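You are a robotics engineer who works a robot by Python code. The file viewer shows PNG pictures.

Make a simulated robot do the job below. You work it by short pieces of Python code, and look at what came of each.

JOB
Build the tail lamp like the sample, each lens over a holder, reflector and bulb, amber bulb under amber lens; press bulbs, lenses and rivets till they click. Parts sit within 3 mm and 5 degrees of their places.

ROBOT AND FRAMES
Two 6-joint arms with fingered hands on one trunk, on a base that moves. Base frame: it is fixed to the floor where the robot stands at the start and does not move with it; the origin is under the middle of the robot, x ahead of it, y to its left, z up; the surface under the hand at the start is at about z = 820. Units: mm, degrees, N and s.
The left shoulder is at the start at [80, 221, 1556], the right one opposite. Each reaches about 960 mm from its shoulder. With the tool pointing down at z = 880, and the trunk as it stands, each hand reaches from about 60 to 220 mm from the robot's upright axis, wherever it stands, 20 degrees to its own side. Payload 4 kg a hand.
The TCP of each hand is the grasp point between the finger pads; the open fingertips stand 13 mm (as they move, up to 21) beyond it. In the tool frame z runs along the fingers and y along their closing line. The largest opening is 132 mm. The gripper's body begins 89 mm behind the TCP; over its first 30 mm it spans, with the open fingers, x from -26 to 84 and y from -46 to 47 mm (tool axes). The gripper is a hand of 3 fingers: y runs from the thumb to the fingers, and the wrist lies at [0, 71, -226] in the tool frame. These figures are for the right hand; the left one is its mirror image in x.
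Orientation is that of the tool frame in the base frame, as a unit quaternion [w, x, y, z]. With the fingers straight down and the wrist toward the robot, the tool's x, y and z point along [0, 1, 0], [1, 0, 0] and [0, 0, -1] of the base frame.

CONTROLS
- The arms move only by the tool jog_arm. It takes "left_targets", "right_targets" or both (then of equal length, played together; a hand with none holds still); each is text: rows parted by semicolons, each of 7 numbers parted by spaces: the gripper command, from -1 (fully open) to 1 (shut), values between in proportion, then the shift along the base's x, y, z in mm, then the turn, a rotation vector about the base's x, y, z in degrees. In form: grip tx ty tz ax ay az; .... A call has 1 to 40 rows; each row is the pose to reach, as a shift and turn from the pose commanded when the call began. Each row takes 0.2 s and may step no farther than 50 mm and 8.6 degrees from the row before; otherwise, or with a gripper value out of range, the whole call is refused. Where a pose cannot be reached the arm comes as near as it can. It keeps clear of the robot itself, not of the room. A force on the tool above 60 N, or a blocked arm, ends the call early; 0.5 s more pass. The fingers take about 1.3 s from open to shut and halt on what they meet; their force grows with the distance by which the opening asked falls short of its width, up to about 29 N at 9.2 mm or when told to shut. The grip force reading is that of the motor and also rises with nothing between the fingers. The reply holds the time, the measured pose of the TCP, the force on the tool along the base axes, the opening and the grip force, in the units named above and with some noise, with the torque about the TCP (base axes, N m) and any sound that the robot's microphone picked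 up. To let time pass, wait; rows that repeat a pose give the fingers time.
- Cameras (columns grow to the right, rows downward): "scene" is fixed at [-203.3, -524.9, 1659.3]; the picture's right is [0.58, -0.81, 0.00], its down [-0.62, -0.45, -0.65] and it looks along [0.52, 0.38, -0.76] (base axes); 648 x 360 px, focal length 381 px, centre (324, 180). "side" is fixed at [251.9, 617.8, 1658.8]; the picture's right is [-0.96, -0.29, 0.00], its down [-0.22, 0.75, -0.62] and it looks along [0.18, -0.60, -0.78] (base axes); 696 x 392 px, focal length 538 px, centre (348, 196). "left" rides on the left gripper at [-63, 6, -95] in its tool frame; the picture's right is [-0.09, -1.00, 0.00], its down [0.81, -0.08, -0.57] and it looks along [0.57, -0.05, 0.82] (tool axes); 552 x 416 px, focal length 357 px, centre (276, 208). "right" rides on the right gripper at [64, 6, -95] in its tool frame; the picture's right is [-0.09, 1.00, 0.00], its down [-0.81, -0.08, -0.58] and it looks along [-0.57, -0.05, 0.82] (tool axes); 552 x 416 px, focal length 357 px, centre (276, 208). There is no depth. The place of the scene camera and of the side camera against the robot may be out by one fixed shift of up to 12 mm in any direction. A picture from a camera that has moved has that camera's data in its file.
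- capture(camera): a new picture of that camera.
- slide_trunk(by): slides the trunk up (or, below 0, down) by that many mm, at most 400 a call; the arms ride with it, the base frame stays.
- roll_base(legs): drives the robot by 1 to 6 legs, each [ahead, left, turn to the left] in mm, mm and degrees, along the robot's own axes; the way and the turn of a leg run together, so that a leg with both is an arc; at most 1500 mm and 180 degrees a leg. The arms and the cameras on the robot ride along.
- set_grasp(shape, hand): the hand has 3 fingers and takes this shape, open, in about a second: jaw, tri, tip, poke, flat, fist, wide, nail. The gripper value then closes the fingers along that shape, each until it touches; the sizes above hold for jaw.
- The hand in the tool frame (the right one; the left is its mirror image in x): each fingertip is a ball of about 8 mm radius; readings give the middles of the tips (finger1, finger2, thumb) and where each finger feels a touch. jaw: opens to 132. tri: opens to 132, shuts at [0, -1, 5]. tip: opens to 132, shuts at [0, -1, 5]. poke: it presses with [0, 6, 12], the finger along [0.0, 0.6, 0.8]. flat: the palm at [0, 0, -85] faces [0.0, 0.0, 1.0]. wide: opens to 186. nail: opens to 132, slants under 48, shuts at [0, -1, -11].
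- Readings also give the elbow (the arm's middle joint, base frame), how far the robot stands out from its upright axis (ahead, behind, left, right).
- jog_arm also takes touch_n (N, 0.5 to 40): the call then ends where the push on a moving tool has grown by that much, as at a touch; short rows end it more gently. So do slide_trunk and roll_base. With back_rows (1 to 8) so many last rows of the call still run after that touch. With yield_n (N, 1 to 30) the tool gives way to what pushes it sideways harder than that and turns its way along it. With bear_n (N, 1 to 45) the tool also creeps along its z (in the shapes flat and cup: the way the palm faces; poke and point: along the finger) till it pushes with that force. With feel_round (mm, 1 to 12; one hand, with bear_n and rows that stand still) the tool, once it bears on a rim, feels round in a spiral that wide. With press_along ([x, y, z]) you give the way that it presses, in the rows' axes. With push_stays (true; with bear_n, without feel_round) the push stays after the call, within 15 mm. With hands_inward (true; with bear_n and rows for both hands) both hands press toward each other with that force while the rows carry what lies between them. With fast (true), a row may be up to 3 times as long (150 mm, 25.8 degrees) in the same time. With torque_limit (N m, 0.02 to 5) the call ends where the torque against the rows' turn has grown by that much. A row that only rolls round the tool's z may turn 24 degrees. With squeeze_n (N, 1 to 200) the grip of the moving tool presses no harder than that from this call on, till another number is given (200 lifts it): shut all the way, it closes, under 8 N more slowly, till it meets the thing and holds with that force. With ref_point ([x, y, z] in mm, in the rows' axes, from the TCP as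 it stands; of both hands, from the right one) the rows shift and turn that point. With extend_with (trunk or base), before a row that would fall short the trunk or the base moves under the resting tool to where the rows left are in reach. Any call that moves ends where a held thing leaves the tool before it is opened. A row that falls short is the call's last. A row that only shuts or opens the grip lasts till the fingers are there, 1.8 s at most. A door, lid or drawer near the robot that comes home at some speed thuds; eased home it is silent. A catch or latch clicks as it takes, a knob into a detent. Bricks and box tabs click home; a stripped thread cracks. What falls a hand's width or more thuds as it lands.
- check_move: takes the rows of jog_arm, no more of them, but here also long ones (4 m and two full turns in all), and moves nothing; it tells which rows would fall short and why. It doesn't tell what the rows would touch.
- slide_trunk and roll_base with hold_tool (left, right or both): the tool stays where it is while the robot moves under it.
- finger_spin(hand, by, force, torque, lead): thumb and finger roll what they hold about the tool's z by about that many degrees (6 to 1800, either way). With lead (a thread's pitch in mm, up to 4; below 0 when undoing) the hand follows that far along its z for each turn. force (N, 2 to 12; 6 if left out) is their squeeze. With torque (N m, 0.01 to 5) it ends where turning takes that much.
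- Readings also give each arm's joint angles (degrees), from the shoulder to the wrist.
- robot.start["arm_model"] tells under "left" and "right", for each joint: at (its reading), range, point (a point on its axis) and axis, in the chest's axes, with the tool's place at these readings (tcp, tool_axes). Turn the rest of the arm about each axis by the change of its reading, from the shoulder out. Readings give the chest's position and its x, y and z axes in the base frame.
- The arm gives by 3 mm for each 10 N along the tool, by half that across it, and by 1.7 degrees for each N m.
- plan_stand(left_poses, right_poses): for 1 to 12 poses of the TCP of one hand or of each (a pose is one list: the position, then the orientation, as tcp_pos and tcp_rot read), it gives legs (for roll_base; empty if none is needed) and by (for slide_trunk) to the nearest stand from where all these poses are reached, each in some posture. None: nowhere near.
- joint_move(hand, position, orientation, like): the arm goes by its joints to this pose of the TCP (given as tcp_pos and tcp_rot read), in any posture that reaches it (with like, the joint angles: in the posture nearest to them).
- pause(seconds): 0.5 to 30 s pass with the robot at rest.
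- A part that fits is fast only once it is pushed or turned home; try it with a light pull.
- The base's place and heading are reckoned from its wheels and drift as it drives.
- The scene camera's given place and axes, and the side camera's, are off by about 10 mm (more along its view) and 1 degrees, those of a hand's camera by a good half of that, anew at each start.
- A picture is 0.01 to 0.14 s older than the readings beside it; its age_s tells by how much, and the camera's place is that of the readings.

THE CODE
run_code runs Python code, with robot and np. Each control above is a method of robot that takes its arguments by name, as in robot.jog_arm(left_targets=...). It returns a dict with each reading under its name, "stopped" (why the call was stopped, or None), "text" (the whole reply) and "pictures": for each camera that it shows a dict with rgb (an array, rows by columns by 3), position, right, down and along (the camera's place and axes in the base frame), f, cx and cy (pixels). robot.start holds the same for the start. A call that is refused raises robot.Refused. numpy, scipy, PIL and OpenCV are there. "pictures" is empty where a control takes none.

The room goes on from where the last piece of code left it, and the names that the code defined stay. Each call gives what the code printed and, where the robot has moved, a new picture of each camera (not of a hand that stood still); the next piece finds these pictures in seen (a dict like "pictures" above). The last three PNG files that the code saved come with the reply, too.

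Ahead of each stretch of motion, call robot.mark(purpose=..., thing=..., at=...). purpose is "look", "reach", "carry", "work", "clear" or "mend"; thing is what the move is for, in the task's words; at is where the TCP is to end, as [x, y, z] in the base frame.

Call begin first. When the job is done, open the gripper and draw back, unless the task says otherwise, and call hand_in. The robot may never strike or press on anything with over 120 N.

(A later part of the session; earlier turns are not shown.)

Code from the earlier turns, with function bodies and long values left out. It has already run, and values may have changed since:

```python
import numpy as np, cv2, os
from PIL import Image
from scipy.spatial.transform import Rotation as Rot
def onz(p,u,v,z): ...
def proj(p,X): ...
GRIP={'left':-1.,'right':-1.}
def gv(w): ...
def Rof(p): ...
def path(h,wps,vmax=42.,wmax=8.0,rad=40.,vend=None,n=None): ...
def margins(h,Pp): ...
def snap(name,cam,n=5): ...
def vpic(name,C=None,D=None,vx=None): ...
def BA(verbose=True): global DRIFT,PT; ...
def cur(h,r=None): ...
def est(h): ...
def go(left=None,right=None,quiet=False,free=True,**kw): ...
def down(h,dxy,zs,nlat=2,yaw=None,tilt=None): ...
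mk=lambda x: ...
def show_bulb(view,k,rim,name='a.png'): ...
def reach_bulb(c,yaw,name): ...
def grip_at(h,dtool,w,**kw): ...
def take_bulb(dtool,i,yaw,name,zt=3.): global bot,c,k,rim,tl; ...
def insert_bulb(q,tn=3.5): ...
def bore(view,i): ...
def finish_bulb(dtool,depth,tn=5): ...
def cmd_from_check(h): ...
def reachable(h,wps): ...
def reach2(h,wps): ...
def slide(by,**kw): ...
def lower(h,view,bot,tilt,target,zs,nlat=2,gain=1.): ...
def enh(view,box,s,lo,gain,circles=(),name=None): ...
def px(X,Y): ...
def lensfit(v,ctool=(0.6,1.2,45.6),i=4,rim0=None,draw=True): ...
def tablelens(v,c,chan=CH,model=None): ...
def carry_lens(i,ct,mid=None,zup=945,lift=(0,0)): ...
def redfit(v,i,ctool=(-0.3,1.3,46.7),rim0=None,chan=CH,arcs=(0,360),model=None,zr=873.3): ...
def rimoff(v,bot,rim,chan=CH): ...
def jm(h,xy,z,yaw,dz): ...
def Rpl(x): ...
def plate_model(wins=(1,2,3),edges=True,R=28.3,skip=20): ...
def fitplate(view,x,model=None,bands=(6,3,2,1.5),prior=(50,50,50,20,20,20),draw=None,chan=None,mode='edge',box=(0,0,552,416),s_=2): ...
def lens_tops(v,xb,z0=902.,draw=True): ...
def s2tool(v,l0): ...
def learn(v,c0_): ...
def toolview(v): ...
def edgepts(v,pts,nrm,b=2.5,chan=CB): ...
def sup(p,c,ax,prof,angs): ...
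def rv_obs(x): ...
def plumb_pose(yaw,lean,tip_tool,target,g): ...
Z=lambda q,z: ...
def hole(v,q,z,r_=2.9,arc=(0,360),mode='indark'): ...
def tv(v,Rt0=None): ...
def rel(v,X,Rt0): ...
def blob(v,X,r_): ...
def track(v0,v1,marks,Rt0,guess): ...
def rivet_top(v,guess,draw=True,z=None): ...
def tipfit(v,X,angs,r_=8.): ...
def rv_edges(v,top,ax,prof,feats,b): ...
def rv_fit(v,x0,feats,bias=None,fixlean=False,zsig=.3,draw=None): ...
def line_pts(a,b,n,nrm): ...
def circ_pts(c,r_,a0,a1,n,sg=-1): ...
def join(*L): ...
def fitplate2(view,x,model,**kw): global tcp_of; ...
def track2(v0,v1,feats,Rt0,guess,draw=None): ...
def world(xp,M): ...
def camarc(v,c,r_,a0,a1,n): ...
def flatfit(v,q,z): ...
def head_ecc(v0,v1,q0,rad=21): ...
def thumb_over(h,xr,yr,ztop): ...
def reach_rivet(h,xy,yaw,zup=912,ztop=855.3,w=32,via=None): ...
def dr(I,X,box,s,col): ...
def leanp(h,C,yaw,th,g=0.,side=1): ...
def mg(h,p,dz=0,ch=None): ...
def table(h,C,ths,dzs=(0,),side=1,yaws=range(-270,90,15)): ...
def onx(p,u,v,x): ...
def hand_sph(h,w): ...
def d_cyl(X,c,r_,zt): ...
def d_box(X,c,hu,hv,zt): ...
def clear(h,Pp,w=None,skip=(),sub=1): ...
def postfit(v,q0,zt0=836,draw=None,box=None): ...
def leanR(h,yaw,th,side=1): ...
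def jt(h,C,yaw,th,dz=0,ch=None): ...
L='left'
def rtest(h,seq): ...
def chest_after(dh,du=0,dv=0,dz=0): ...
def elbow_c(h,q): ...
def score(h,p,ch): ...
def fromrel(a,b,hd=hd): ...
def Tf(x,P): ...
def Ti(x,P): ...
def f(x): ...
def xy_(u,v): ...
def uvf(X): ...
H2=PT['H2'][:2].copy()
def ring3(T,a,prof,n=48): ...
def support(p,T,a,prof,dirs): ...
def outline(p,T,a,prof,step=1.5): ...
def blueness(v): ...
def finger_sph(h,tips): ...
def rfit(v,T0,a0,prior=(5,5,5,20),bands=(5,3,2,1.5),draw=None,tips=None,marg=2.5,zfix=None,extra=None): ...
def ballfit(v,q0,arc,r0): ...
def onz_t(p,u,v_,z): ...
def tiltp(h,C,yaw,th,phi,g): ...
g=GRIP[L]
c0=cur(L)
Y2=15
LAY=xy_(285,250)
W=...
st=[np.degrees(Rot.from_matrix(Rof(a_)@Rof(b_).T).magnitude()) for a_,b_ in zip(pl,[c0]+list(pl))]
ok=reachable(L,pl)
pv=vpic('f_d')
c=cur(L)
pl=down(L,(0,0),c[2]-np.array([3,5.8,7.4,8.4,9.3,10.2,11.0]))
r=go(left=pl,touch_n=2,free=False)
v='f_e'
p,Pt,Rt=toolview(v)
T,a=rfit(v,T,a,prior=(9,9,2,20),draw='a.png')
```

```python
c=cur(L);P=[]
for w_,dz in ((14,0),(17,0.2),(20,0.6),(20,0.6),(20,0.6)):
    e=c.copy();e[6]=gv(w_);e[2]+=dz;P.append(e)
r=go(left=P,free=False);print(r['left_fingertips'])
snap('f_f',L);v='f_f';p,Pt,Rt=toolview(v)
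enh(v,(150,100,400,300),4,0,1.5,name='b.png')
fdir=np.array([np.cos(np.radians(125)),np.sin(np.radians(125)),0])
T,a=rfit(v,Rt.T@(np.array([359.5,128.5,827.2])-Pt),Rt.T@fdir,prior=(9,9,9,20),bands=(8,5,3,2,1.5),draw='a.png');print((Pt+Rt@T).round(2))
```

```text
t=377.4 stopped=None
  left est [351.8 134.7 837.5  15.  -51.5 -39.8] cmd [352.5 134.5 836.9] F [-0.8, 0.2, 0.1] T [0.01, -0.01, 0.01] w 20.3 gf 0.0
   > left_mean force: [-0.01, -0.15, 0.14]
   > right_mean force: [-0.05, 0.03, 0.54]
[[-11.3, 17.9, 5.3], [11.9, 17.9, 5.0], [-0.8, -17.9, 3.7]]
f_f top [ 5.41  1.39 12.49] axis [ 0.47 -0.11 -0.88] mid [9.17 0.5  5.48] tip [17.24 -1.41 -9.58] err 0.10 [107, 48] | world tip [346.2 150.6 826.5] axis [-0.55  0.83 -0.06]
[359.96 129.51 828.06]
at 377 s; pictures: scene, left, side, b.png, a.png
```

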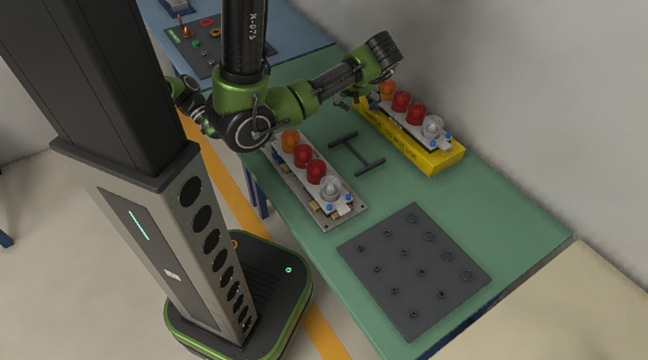

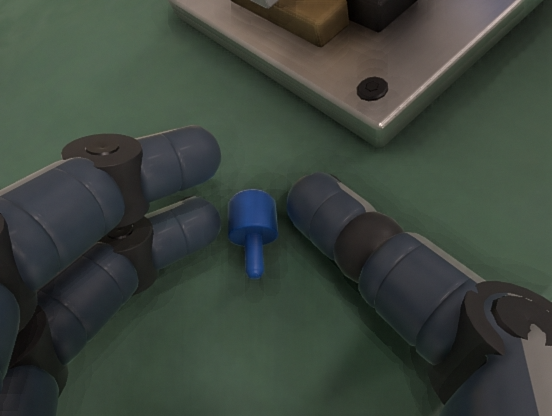

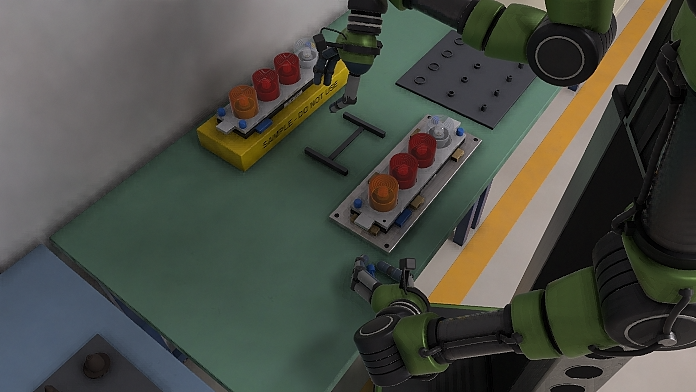

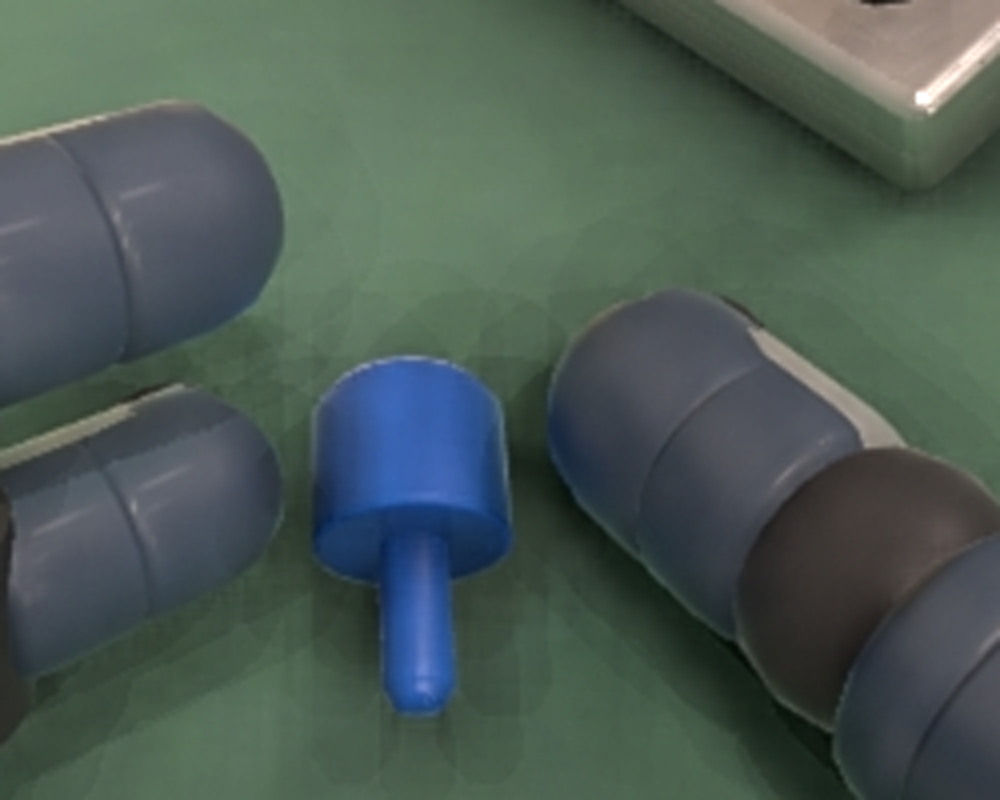

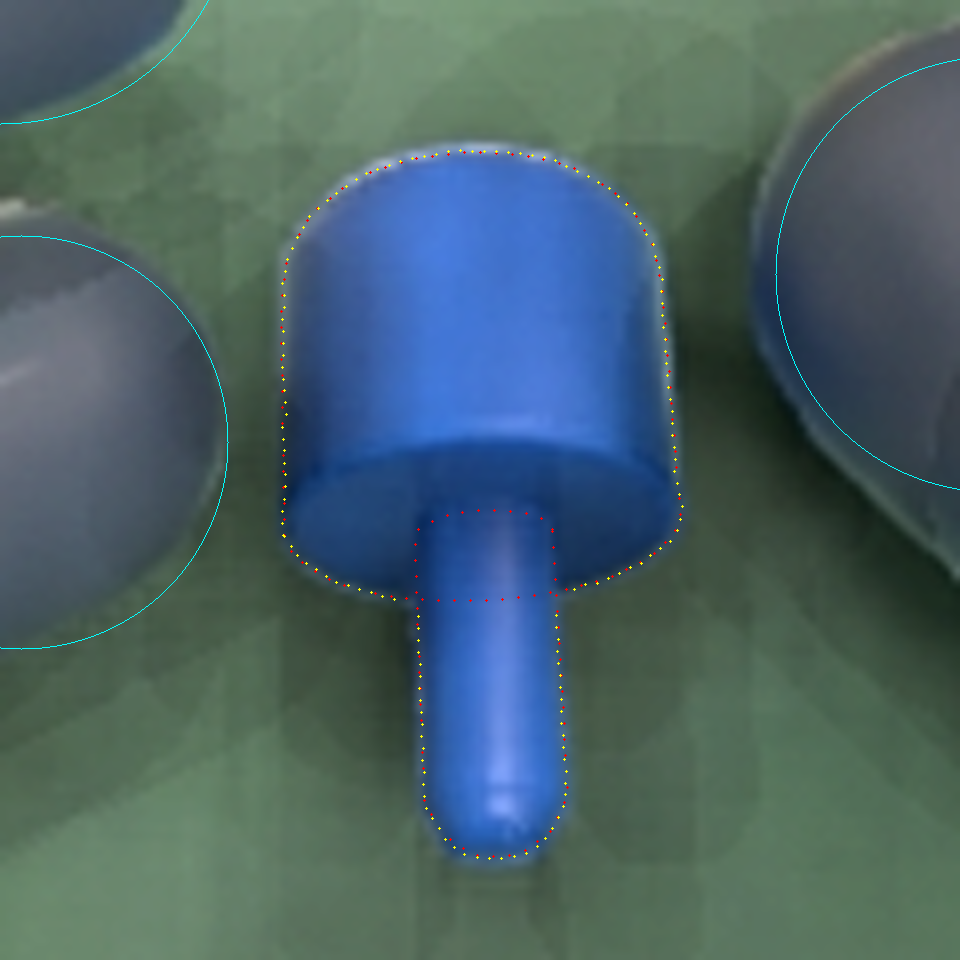

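```python
Tw=Pt+Rt@T;aw=Rt@a;aw[2]=0;aw/=np.linalg.norm(aw);Mw=Tw+8*(Rt@a);sdir=np.degrees(np.arctan2(aw[1],aw[0]));Y3=sdir-112
Cw=Mw-0.5*aw;print(Cw,sdir,Y3)
c0=cur(L);off=(est(L)-c0)[:3];g=gv(22)
def tp(C,yaw,th,phi,g,roll=0):
    p=np.array([0,0,0,yaw,-th*np.sin(np.radians(phi))-roll*np.sin(np.radians(yaw+22)),th*np.cos(np.radians(phi))+roll*np.cos(np.radians(yaw+22)),g]);p[:3]=np.array(C)-Rof(p)@np.array([5.6,0.2,4.5]);return p
W=[tp([*Cw[:2],834],14,48,sdir,g),tp([*Cw[:2],834.5],13,24,sdir,g,1),tp([*Cw[:2],833],Y3,0,sdir,g,1.7)]
pl=path(L,W,rad=[3,3],wmax=7.8);ok=reachable(L,pl);print(len(pl),ok,margins(L,pl));print(clear(L,pl))
print([(q[:3]+Rof(q)@np.array([5.6,.2,4.5])-Cw).round(1).tolist() for q in pl])
if ok=='ok':
    robot.mark(purpose='mend',thing='fallen rivet',at=[float(a_) for a_ in pl[-1][:3]-[0,0,4]])
    r=go(left=pl,free=False);print(r['left_fingertips'])
    snap('f_g',L);v='f_g';p,Pt,Rt=toolview(v)
    enh(v,(0,0,552,416),2,0,1.5,name='b.png')
    T,a=rfit(v,Rt.T@(Tw-Pt),Rt.T@aw,prior=(9,9,9,20),bands=(8,5,3,2,1.5),draw='a.png');print((Pt+Rt@T).round(2))
```

```text
[355.86 135.77 827.55] 123.16683597357748 11.166835973577477
11 ok 33/5 32/5 30/5 27/5 25/5 21/5 18/5 13/5 9/5 7/5 7/5
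-3:table -2:table -1:table -0:table 0:table 1:table 1:table 1:table 2:table 1:table 1:table
[[-0.3, -1.1, 3.3], [-0.2, -0.7, 4.4], [-0.1, -0.3, 5.6], [-0.0, -0.0, 6.3], [-0.0, 0.0, 6.6], [-0.0, 0.0, 6.6], [-0.0, 0.1, 6.5], [-0.1, 0.1, 6.1], [-0.0, 0.1, 5.7], [-0.0, 0.0, 5.5], [0.0, 0.0, 5.4]]
t=380.0 stopped=None
  left est [357.5 130.7 838.2  11.3  -1.    1.5] cmd [356.9 130.3 837.6] F [-0.5, 0.6, -0.7] T [0.01, -0.01, 0.02] w 20.8 gf 0.0
[[-12.5, 19.3, 4.8], [11.9, 17.9, 5.0], [-0.2, -19.5, 4.0]]
f_g top [-1.59  3.13 11.03] axis [ 0.92 -0.39 -0.02] mid [ 5.78  0.02 10.85] tip [21.62 -6.67 10.48] err 0.20 [107, 30] | world tip [347.1 151.2 828.1] axis [-0.56  0.83  0.02]
[361.25 130.31 827.54]
at 380 s; pictures: scene, left, side, b.png, a.png
```

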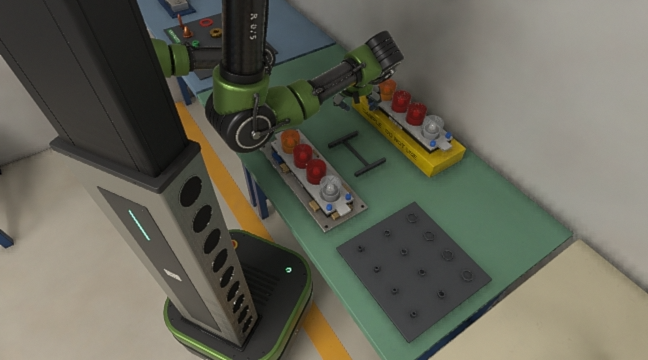

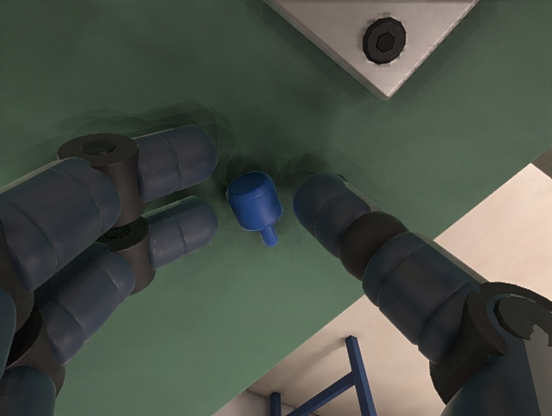

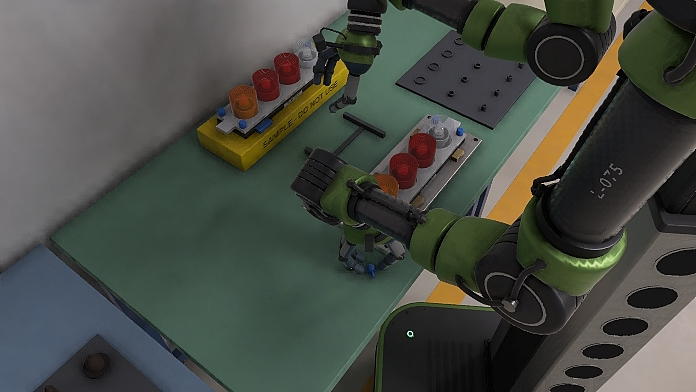

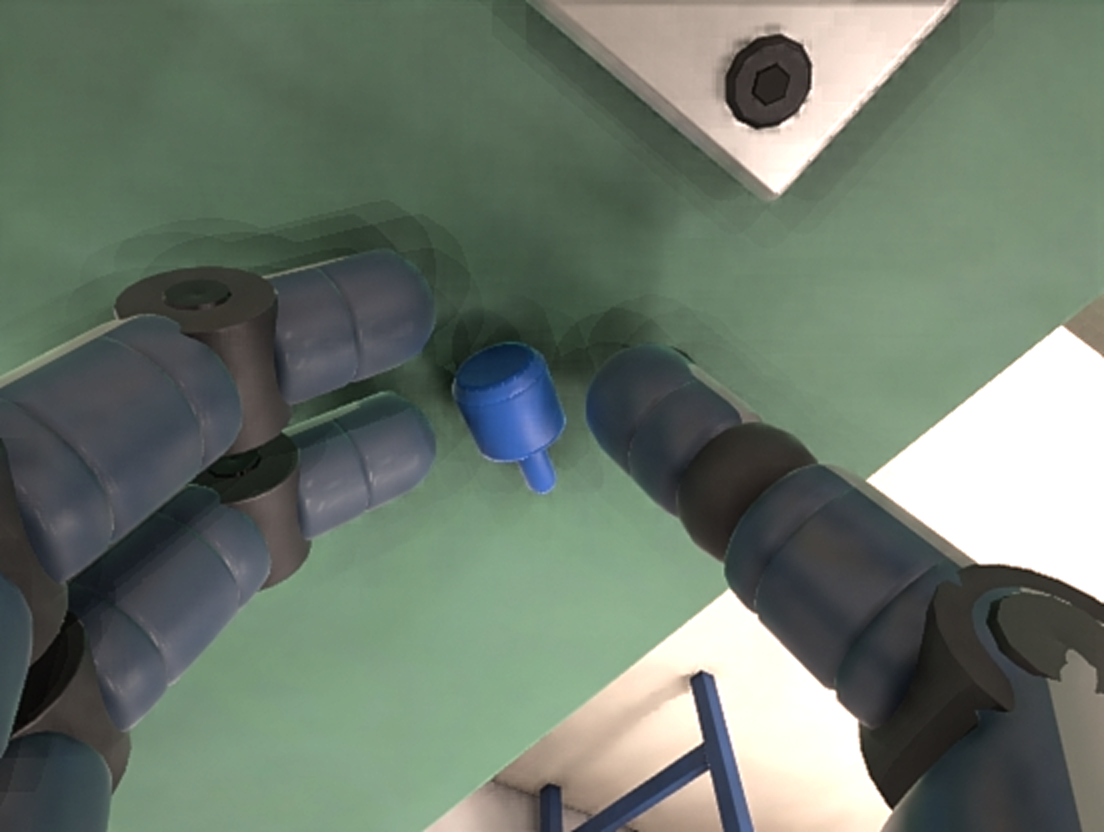

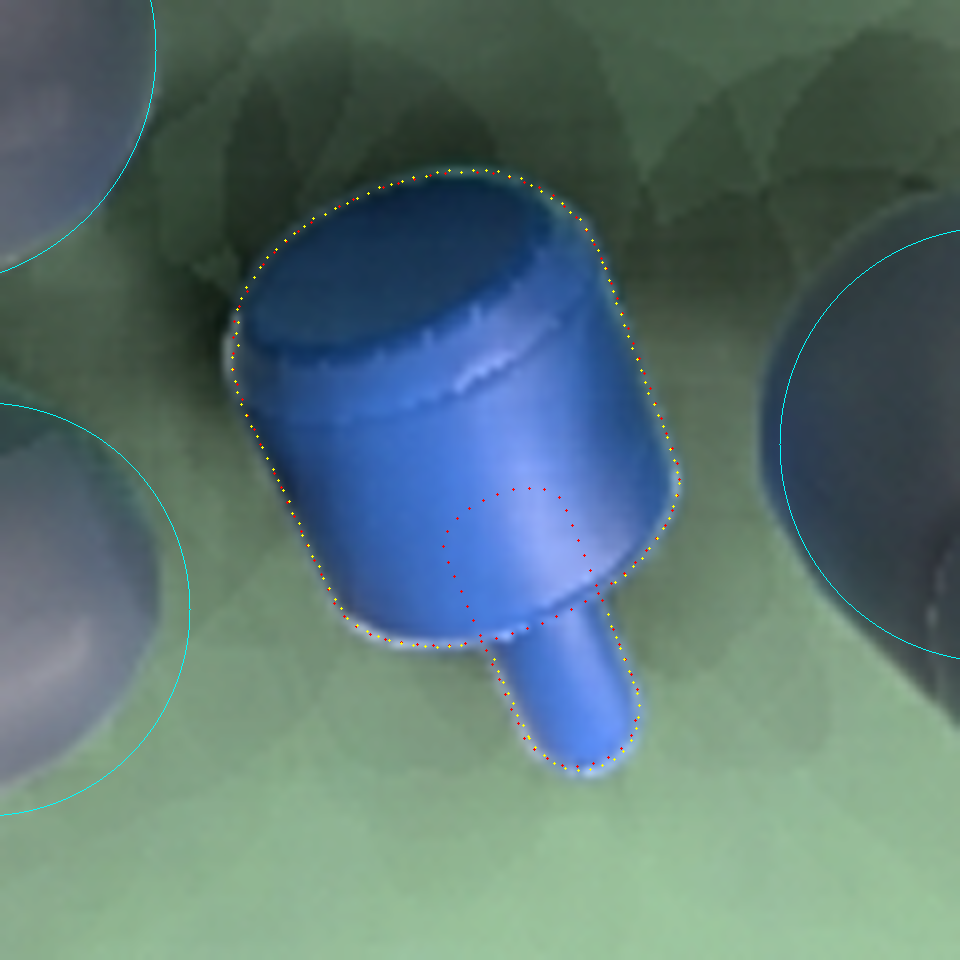

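```python
c=cur(L);d=Rof(c)@np.array([-0.5,-0.3,0.])
pl=down(L,d[:2],c[2]-np.array([1.6,2.8,3.7,4.5,5.2,5.9]),nlat=2)
r=go(left=pl,touch_n=2,free=False);print(r['left_fingertips'])
snap('f_h',L);v='f_h';p,Pt,Rt=toolview(v)
T,a=rfit(v,T+[.5,.3,-4.3],a,prior=(9,9,9,20),draw='a.png');print((Pt+Rt@T).round(2))
```

```text
t=381.5 stopped=stopped in row 5 (left hand): the force on the tool changed by as much as was asked; the commanded pose now lies on the row's line, as far along as the tool got
  left est [356.2 129.4 835.2  11.3  -1.    1.6] cmd [356.2 129.4 835.2] F [0.3, 0.3, 0.7] T [0.03, 0.02, 0.02] w 21.8 gf 0.3
   > left_touch: [[-7.2, 17.6, 14.9], [16.5, 18.1, 13.7], -]
   > stopped in row 5 (left hand): the force on the tool changed by as much as was asked; the commanded pose now lies on the row's line, as far along as the tool got
[[-12.5, 19.3, 4.8], [12.0, 19.2, 5.4], [-0.2, -19.5, 4.0]]
f_h top [-1.11  4.14  7.65] axis [ 0.92 -0.39 -0.03] mid [6.24 1.   7.44] tip [22.06 -5.75  6.99] err 0.20 [109, 30] | world tip [346.8 150.2 828.5] axis [-0.56  0.82  0.03]
[360.99 129.4  827.86]
at 382 s; pictures: scene, left, side, a.png
```

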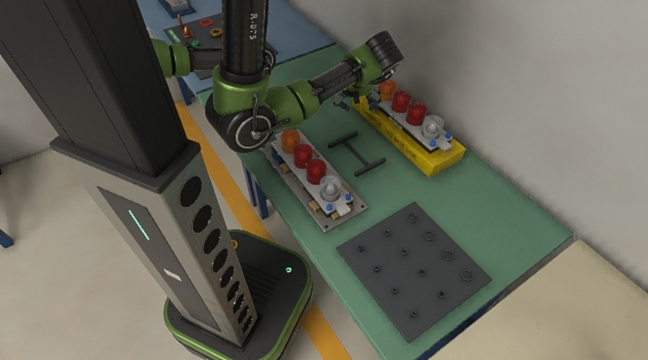

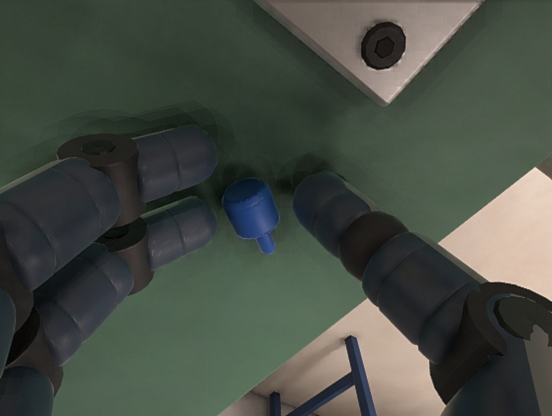

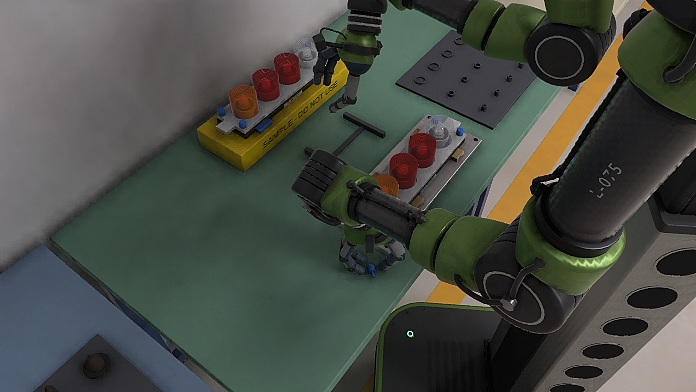

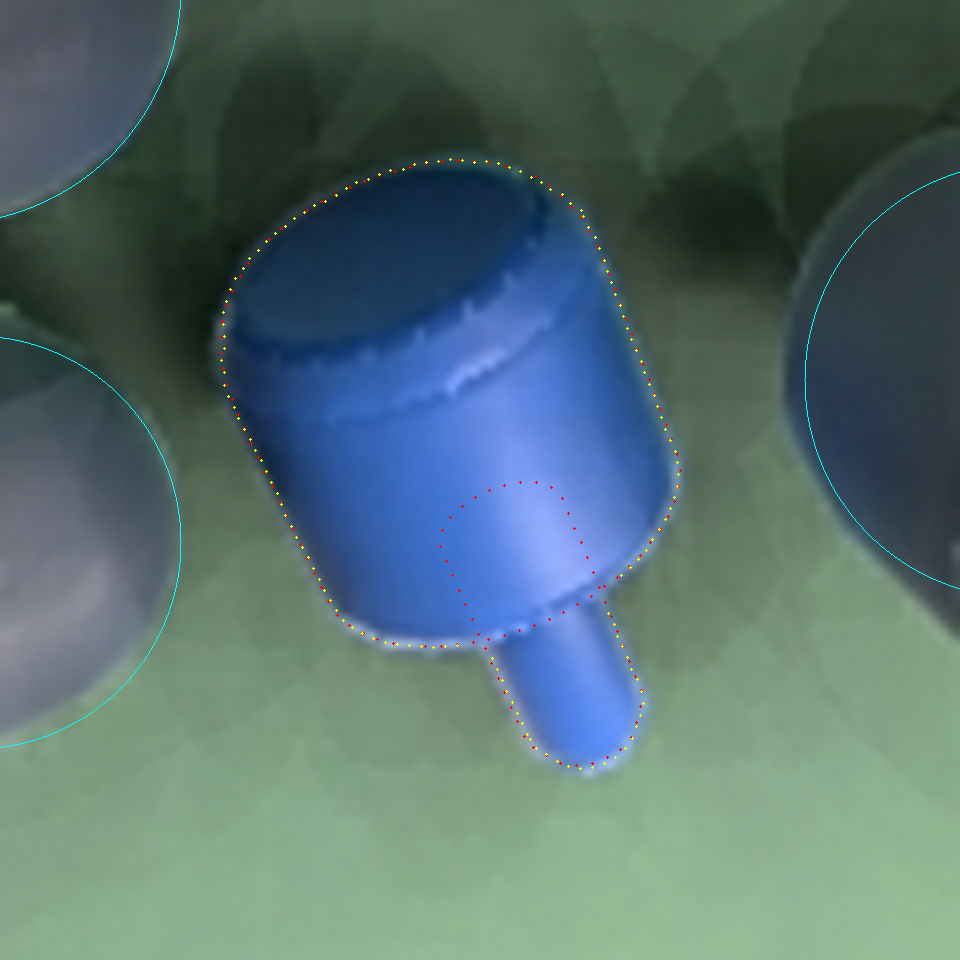

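```python
c=cur(L);e=c.copy();e[2]-=0.6;e[4:6]*=0.4;e2=e.copy();e2[6]=gv(9.5)
r=go(left=[e,e2],squeeze_n=2.6,free=False);print(r['left_fingertips'])
snap('f_i',L);v='f_i';p,Pt,Rt=toolview(v)
T,a=rfit(v,T,a,prior=(9,9,2,20),draw='a.png');print((Pt+Rt@T).round(2))
enh(v,(150,100,400,300),4,0,1.5,name='b.png')
```

```text
t=382.9 stopped=None
  left est [356.9 129.5 835.   11.3  -0.3   0.8] cmd [356.2 129.4 834.6] F [0.5, -0.6, 0.2] T [-0.03, -0.02, -0.03] w 11.8 gf 2.4
   > left_touch: [-, [9.2, 7.9, 5.7], [2.4, -5.7, 3.9]]
[[-12.1, 11.7, 4.2], [11.8, 14.0, 6.0], [-0.4, -13.4, 3.1]]
f_i top [-1.33  4.65  6.94] axis [ 0.9  -0.43 -0.03] mid [5.89 1.22 6.7 ] tip [21.43 -6.15  6.18] err 0.11 [44, 31] | world tip [347.1 149.9 829.4] axis [-0.6   0.8   0.03]
[362.15 129.66 828.59]
at 383 s; pictures: scene, left, side, a.png, b.png
```

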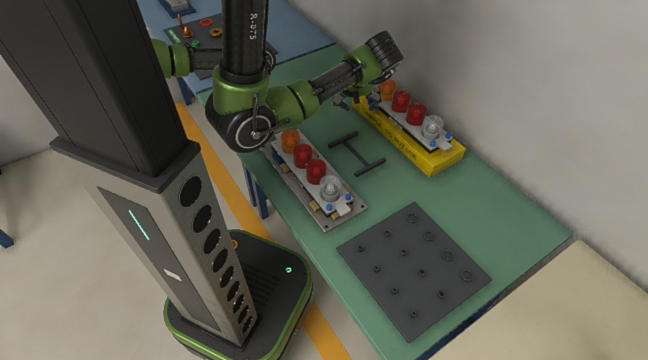

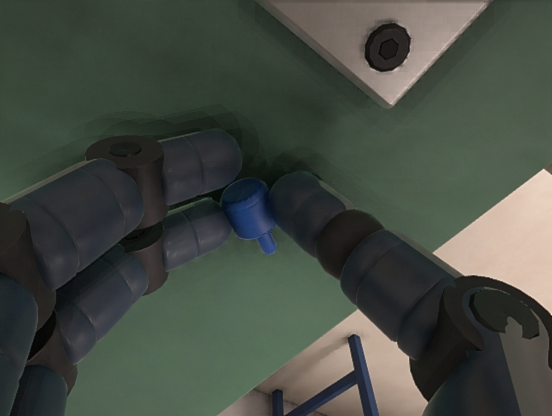

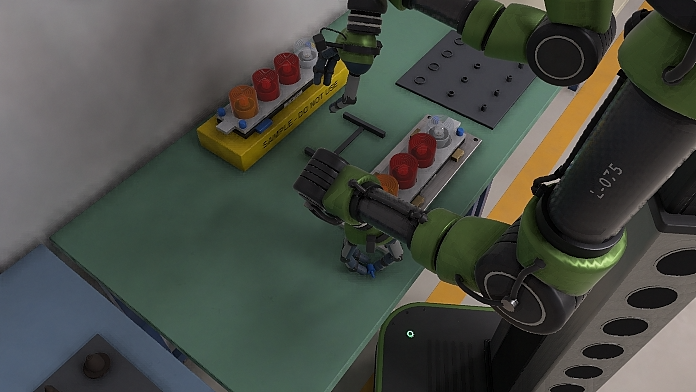

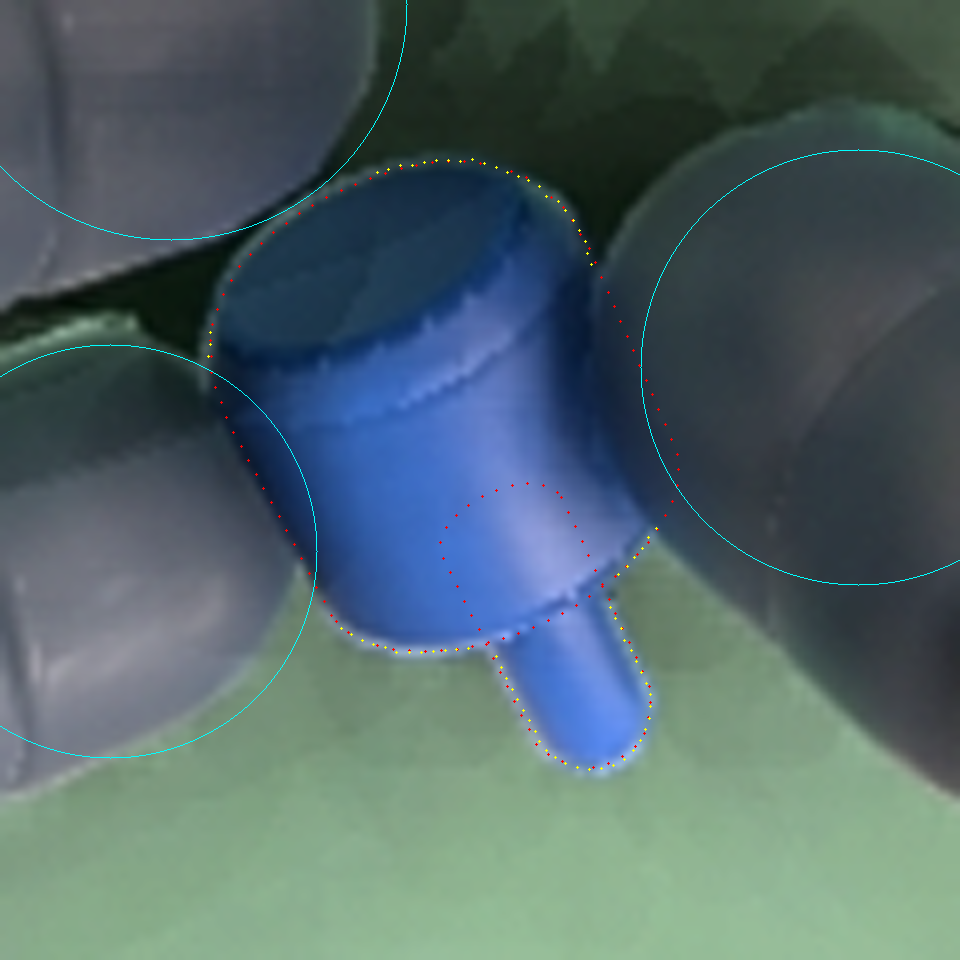

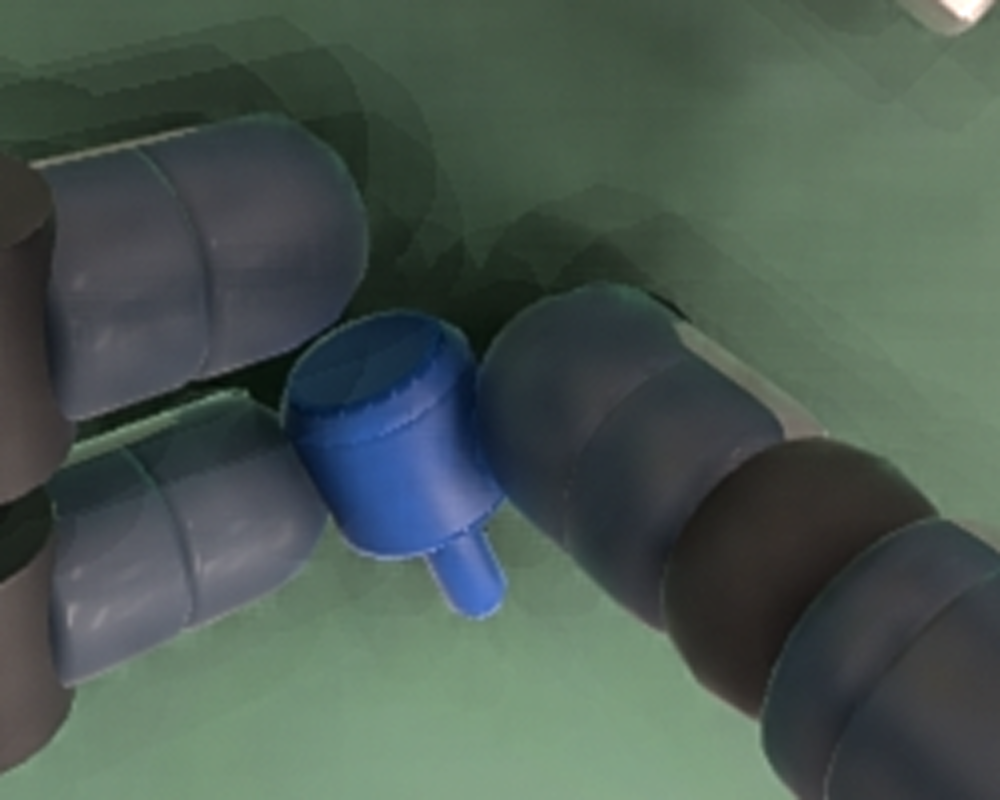

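```python
c=cur(L)
r=go(left=down(L,(0,0),c[2]+np.array([1.5,3.5,5.5])),free=False);print(r['left_fingertips'])
snap('f_j',L);v='f_j';p,Pt,Rt=toolview(v)
T1,a1=rfit(v,T,a,prior=(9,9,2,20),draw='a.png');print((Pt+Rt@T1).round(2))
print('px mid before/after',proj(p,T+8*a).round(2),proj(p,T1+8*a1).round(2),'tip',proj(p,T+25*a).round(2),proj(p,T1+25*a1).round(2))
Image.fromarray(np.hstack([enh(vv,(200,150,310,270),5,0,1.6) for vv in ('f_i','f_j')])).save('b.png')
```

```text
t=384.1 stopped=None
  left est [355.9 129.6 838.8  11.3  -0.6   0.9] cmd [356.2 129.4 840.1] F [0.9, 0.1, -0.2] T [0.0, 0.01, 0.01] w 11.0 gf 2.7
   > left_touch: [-, [8.7, 7.4, 7.4], [3.3, -4.7, 4.8]]
[[-11.8, 12.6, 4.9], [11.9, 15.7, 5.9], [-0.4, -13.4, 3.1]]
f_j top [-1.52  5.07  7.32] axis [ 0.9  -0.43 -0.03] mid [5.7  1.64 7.08] tip [21.23 -5.75  6.57] err 0.20 [50, 31] | world tip [345.4 149.7 832.2] axis [-0.6   0.8   0.03]
[360.51 129.52 831.46]
px mid before/after [251.48 210.84] [250.21 209.5 ] tip [270.71 250.76] [269.56 249.44]
at 384 s; pictures: scene, left, side, a.png, b.png
```

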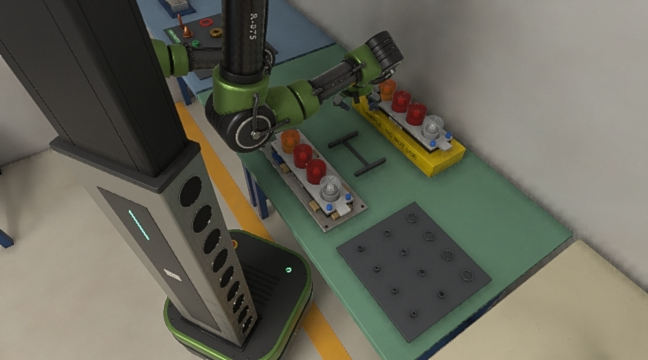

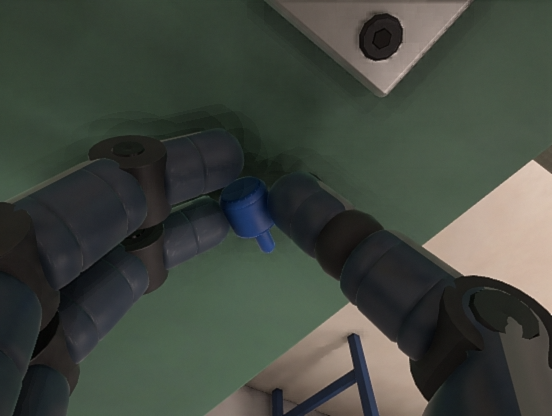

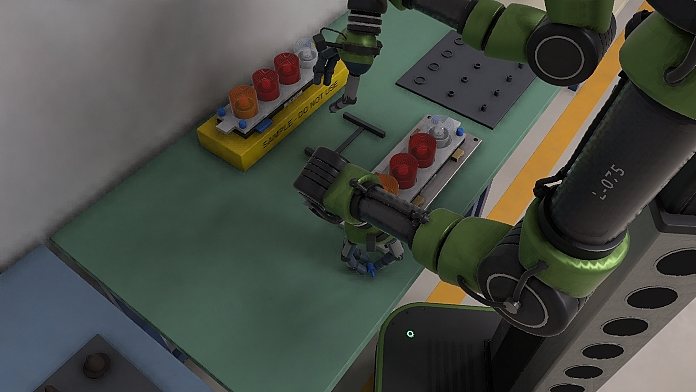

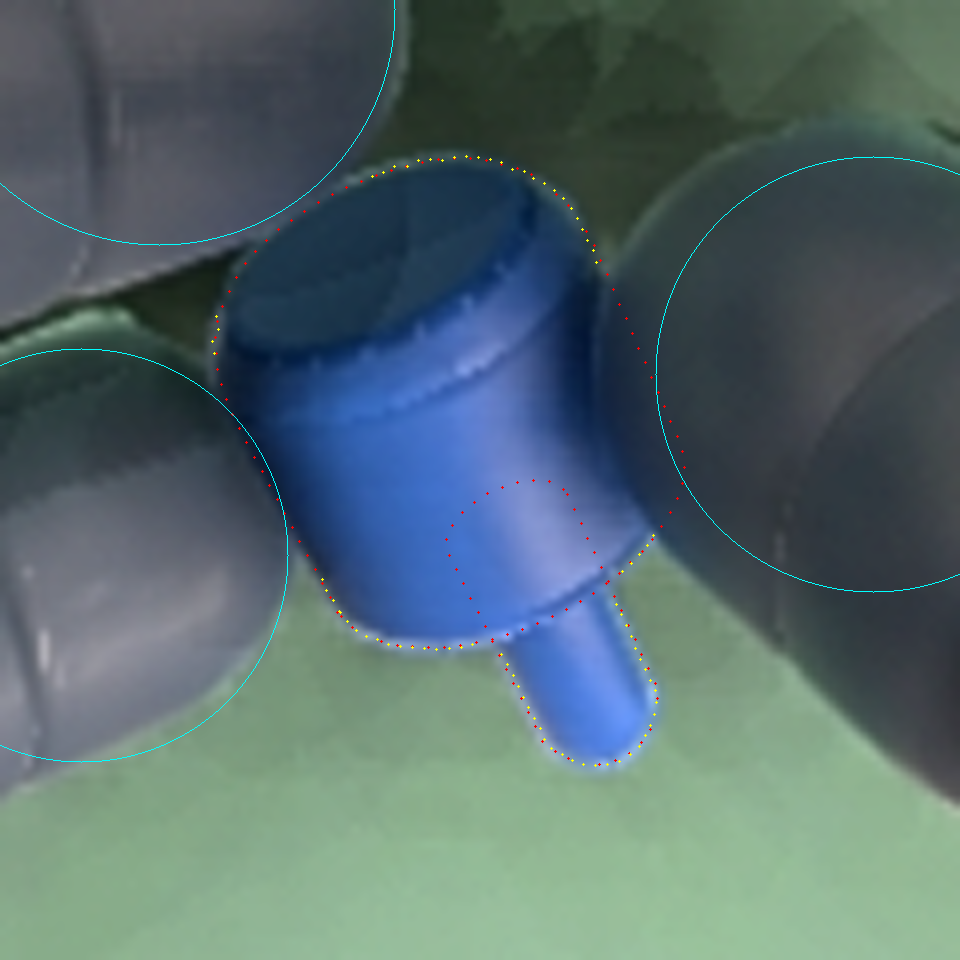

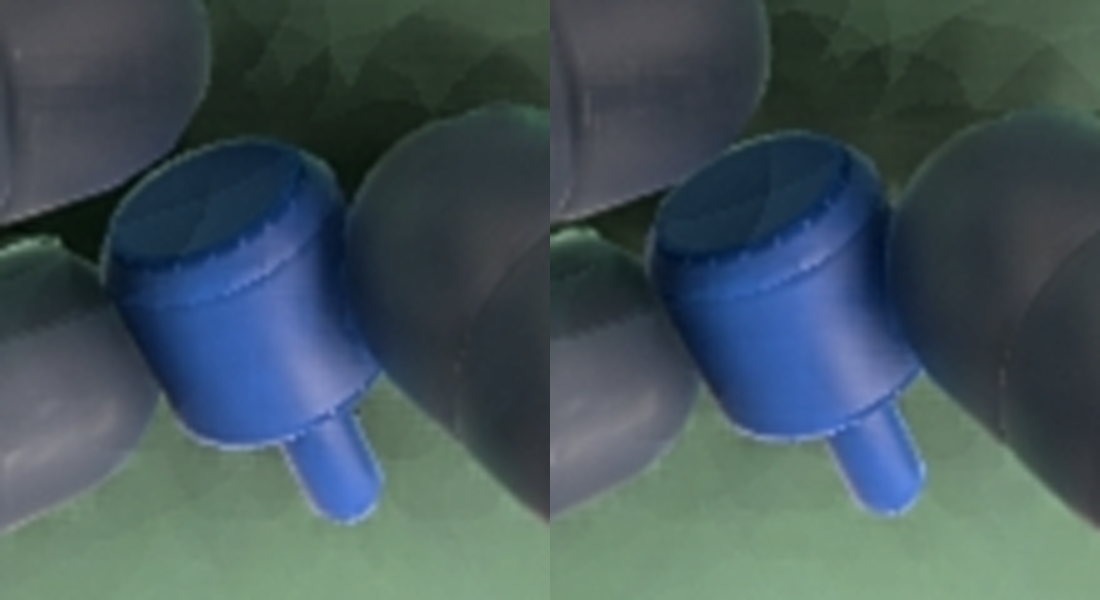

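```python
T,a=T1,a1;g=GRIP[L];c0=cur(L)
al=np.degrees(np.arctan2(-a[1],a[0]));print('axis angle',al)
def rp(C,f,th,g,ref):
    """the point ref (tool) at C; the hand leans th toward f, where the stem points when the hand is upright"""
    p=np.array([0,0,0,f-90-al,-th*np.sin(np.radians(f)),th*np.cos(np.radians(f)),g]);p[:3]=np.array(C)-Rof(p)@np.array(ref);return p
Mt=T+8*a;F_=126
W=[rp([*xy_(288,246),843],F_,25,g,Mt),rp([*xy_(294,234),851],F_,66,g,Mt)]
pl=path(L,W,rad=[5],wmax=8.2)
st=[np.degrees(Rot.from_matrix(Rof(a_)@Rof(b_).T).magnitude()) for a_,b_ in zip(pl,[c0]+list(pl))]
ok=reachable(L,pl);print(len(pl),max(st),ok,margins(L,pl));print(clear(L,pl,12));print([(q[:3]+Rof(q)@(T+25.3*a))[2].round(1) for q in pl])
if ok=='ok' and max(st)<8.55:
    robot.mark(purpose='mend',thing='fallen rivet',at=[float(a_) for a_ in rp([*H2,867],F_,86,g,Mt)[:3]])
    r=go(left=pl,free=False);print(r['left_fingertips'])
    snap('f_k',L);v='f_k';p,Pt,Rt=toolview(v)
    T1,a1=rfit(v,T,a,prior=(9,9,2,20),draw='a.png');print((Pt+Rt@T1).round(2))
    print('px mid before/after',proj(p,T+8*a).round(2),proj(p,T1+8*a1).round(2),'tip',proj(p,T+25*a).round(2),proj(p,T1+25*a1).round(2))
    Image.fromarray(np.hstack([enh(vv,(200,150,310,270),5,0,1.6) for vv in ('f_j','f_k')])).save('b.png')
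```

```text
axis angle 25.445742281020895
11 7.487986609882391 ok 8/5 11/5 15/5 20/5 24/5 28/5 32/5 34/5 34/5 34/5 34/5
5:table 7:table 9:table 10:table 12:table 13:table 14:table 15:table 17:plate 16:plate 16:plate
[np.float64(833.7), np.float64(834.2), np.float64(834.9), np.float64(835.2), np.float64(835.0), np.float64(834.8), np.float64(834.5), np.float64(834.5), np.float64(834.9), np.float64(835.3), np.float64(835.4)]
t=386.9 stopped=None
  left est [352.4 117.7 857.7  10.7 -53.1 -39.1] cmd [352.4 117.6 857.9] F [-0.4, -0.9, -0.1] T [0.0, 0.0, 0.02] w 7.7 gf 0.1
   > left_touch: [-, [8.9, 8.5, 6.8], [3.0, -4.4, 6.2]]
[[-11.8, 12.6, 4.9], [11.5, 14.1, 6.5], [0.1, -11.9, 3.7]]
f_k top [-0.97  5.13  9.33] axis [ 0.9  -0.43 -0.05] mid [6.23 1.67 8.92] tip [21.72 -5.76  8.04] err 0.20 [40, 32] | world tip [354.5 121.6 834.1] axis [-0.27  0.37 -0.89]
[361.29 112.38 856.6 ]
px mid before/after [250.18 209.47] [250.26 207.38] tip [269.53 249.42] [269.44 247.54]
at 387 s; pictures: scene, left, side, a.png, b.png
```

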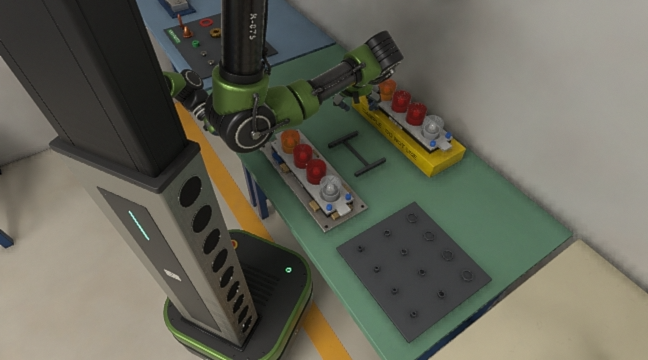

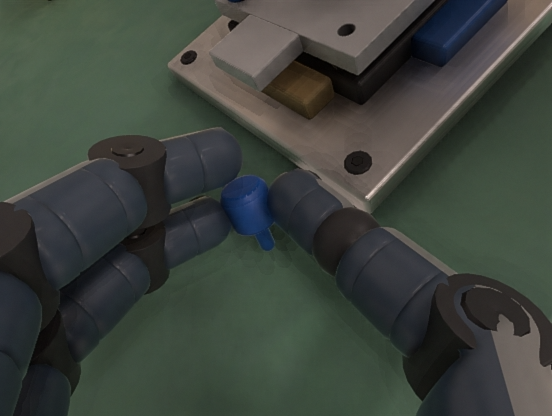

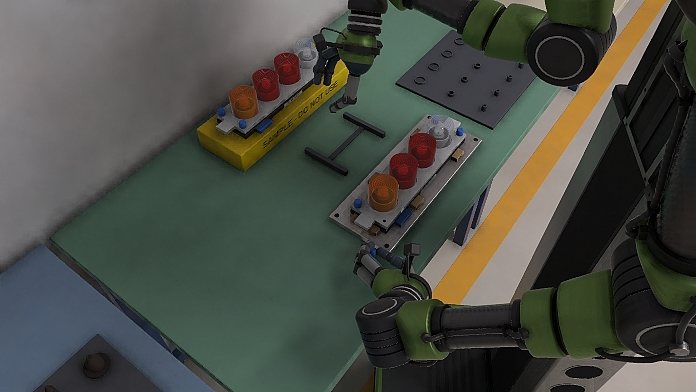

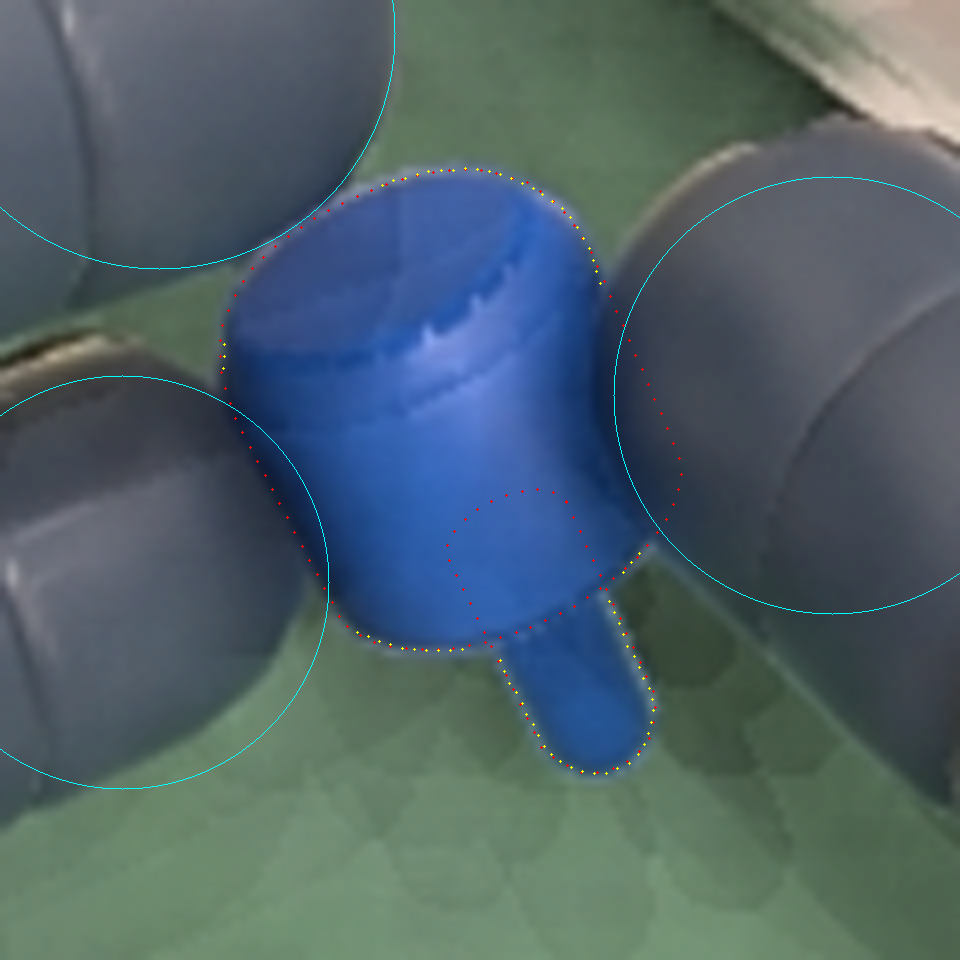

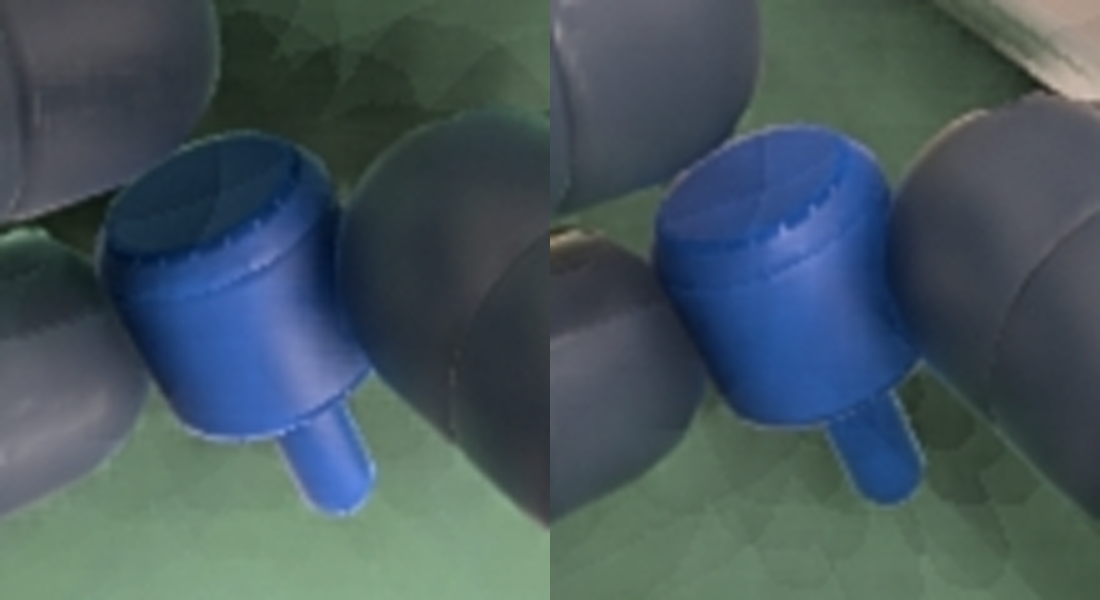

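```python
T,a=T1,a1
c=cur(L);e=c.copy();e[6]=gv(5)
r=go(left=[e],squeeze_n=1.3,free=False);print(r['left_fingertips'])
snap('f_l',L);v='f_l';p,Pt,Rt=toolview(v)
T1,a1=rfit(v,T,a,prior=(9,9,2,20),draw='a.png');print((Pt+Rt@T1).round(2))
print('px mid before/after',proj(p,T+8*a).round(2),proj(p,T1+8*a1).round(2),'tip',proj(p,T+25*a).round(2),proj(p,T1+25*a1).round(2))
Image.fromarray(np.hstack([enh(vv,(200,150,310,270),5,0,1.6) for vv in ('f_k','f_l')])).save('b.png')
```

```text
t=387.4 stopped=None
  left est [352.8 118.6 857.6  10.7 -53.1 -38.8] cmd [352.4 117.6 857.9] F [-0.4, -0.5, -0.6] T [0.04, 0.0, 0.01] w 8.7 gf 1.1
   > left_mean force: [-0.33, -0.22, -0.23]
   > left_touch: [-, [8.3, 8.7, 6.7], [3.2, -4.6, 5.3]]
   > right_mean force: [0.32, 0.03, 0.07]
[[-12.4, 10.5, 5.0], [11.6, 14.2, 4.6], [0.1, -11.9, 3.7]]
f_l top [-0.63  4.87  9.2 ] axis [ 0.9  -0.43 -0.05] mid [6.58 1.41 8.82] tip [22.07 -6.02  8.  ] err 0.20 [33, 31] | world tip [354.8 123.  832.9] axis [-0.27  0.36 -0.89]
[361.62 113.85 855.37]
px mid before/after [250.24 207.28] [251.   208.42] tip [269.42 247.45] [270.12 248.34]
at 387 s; pictures: scene, side, a.png, b.png
```

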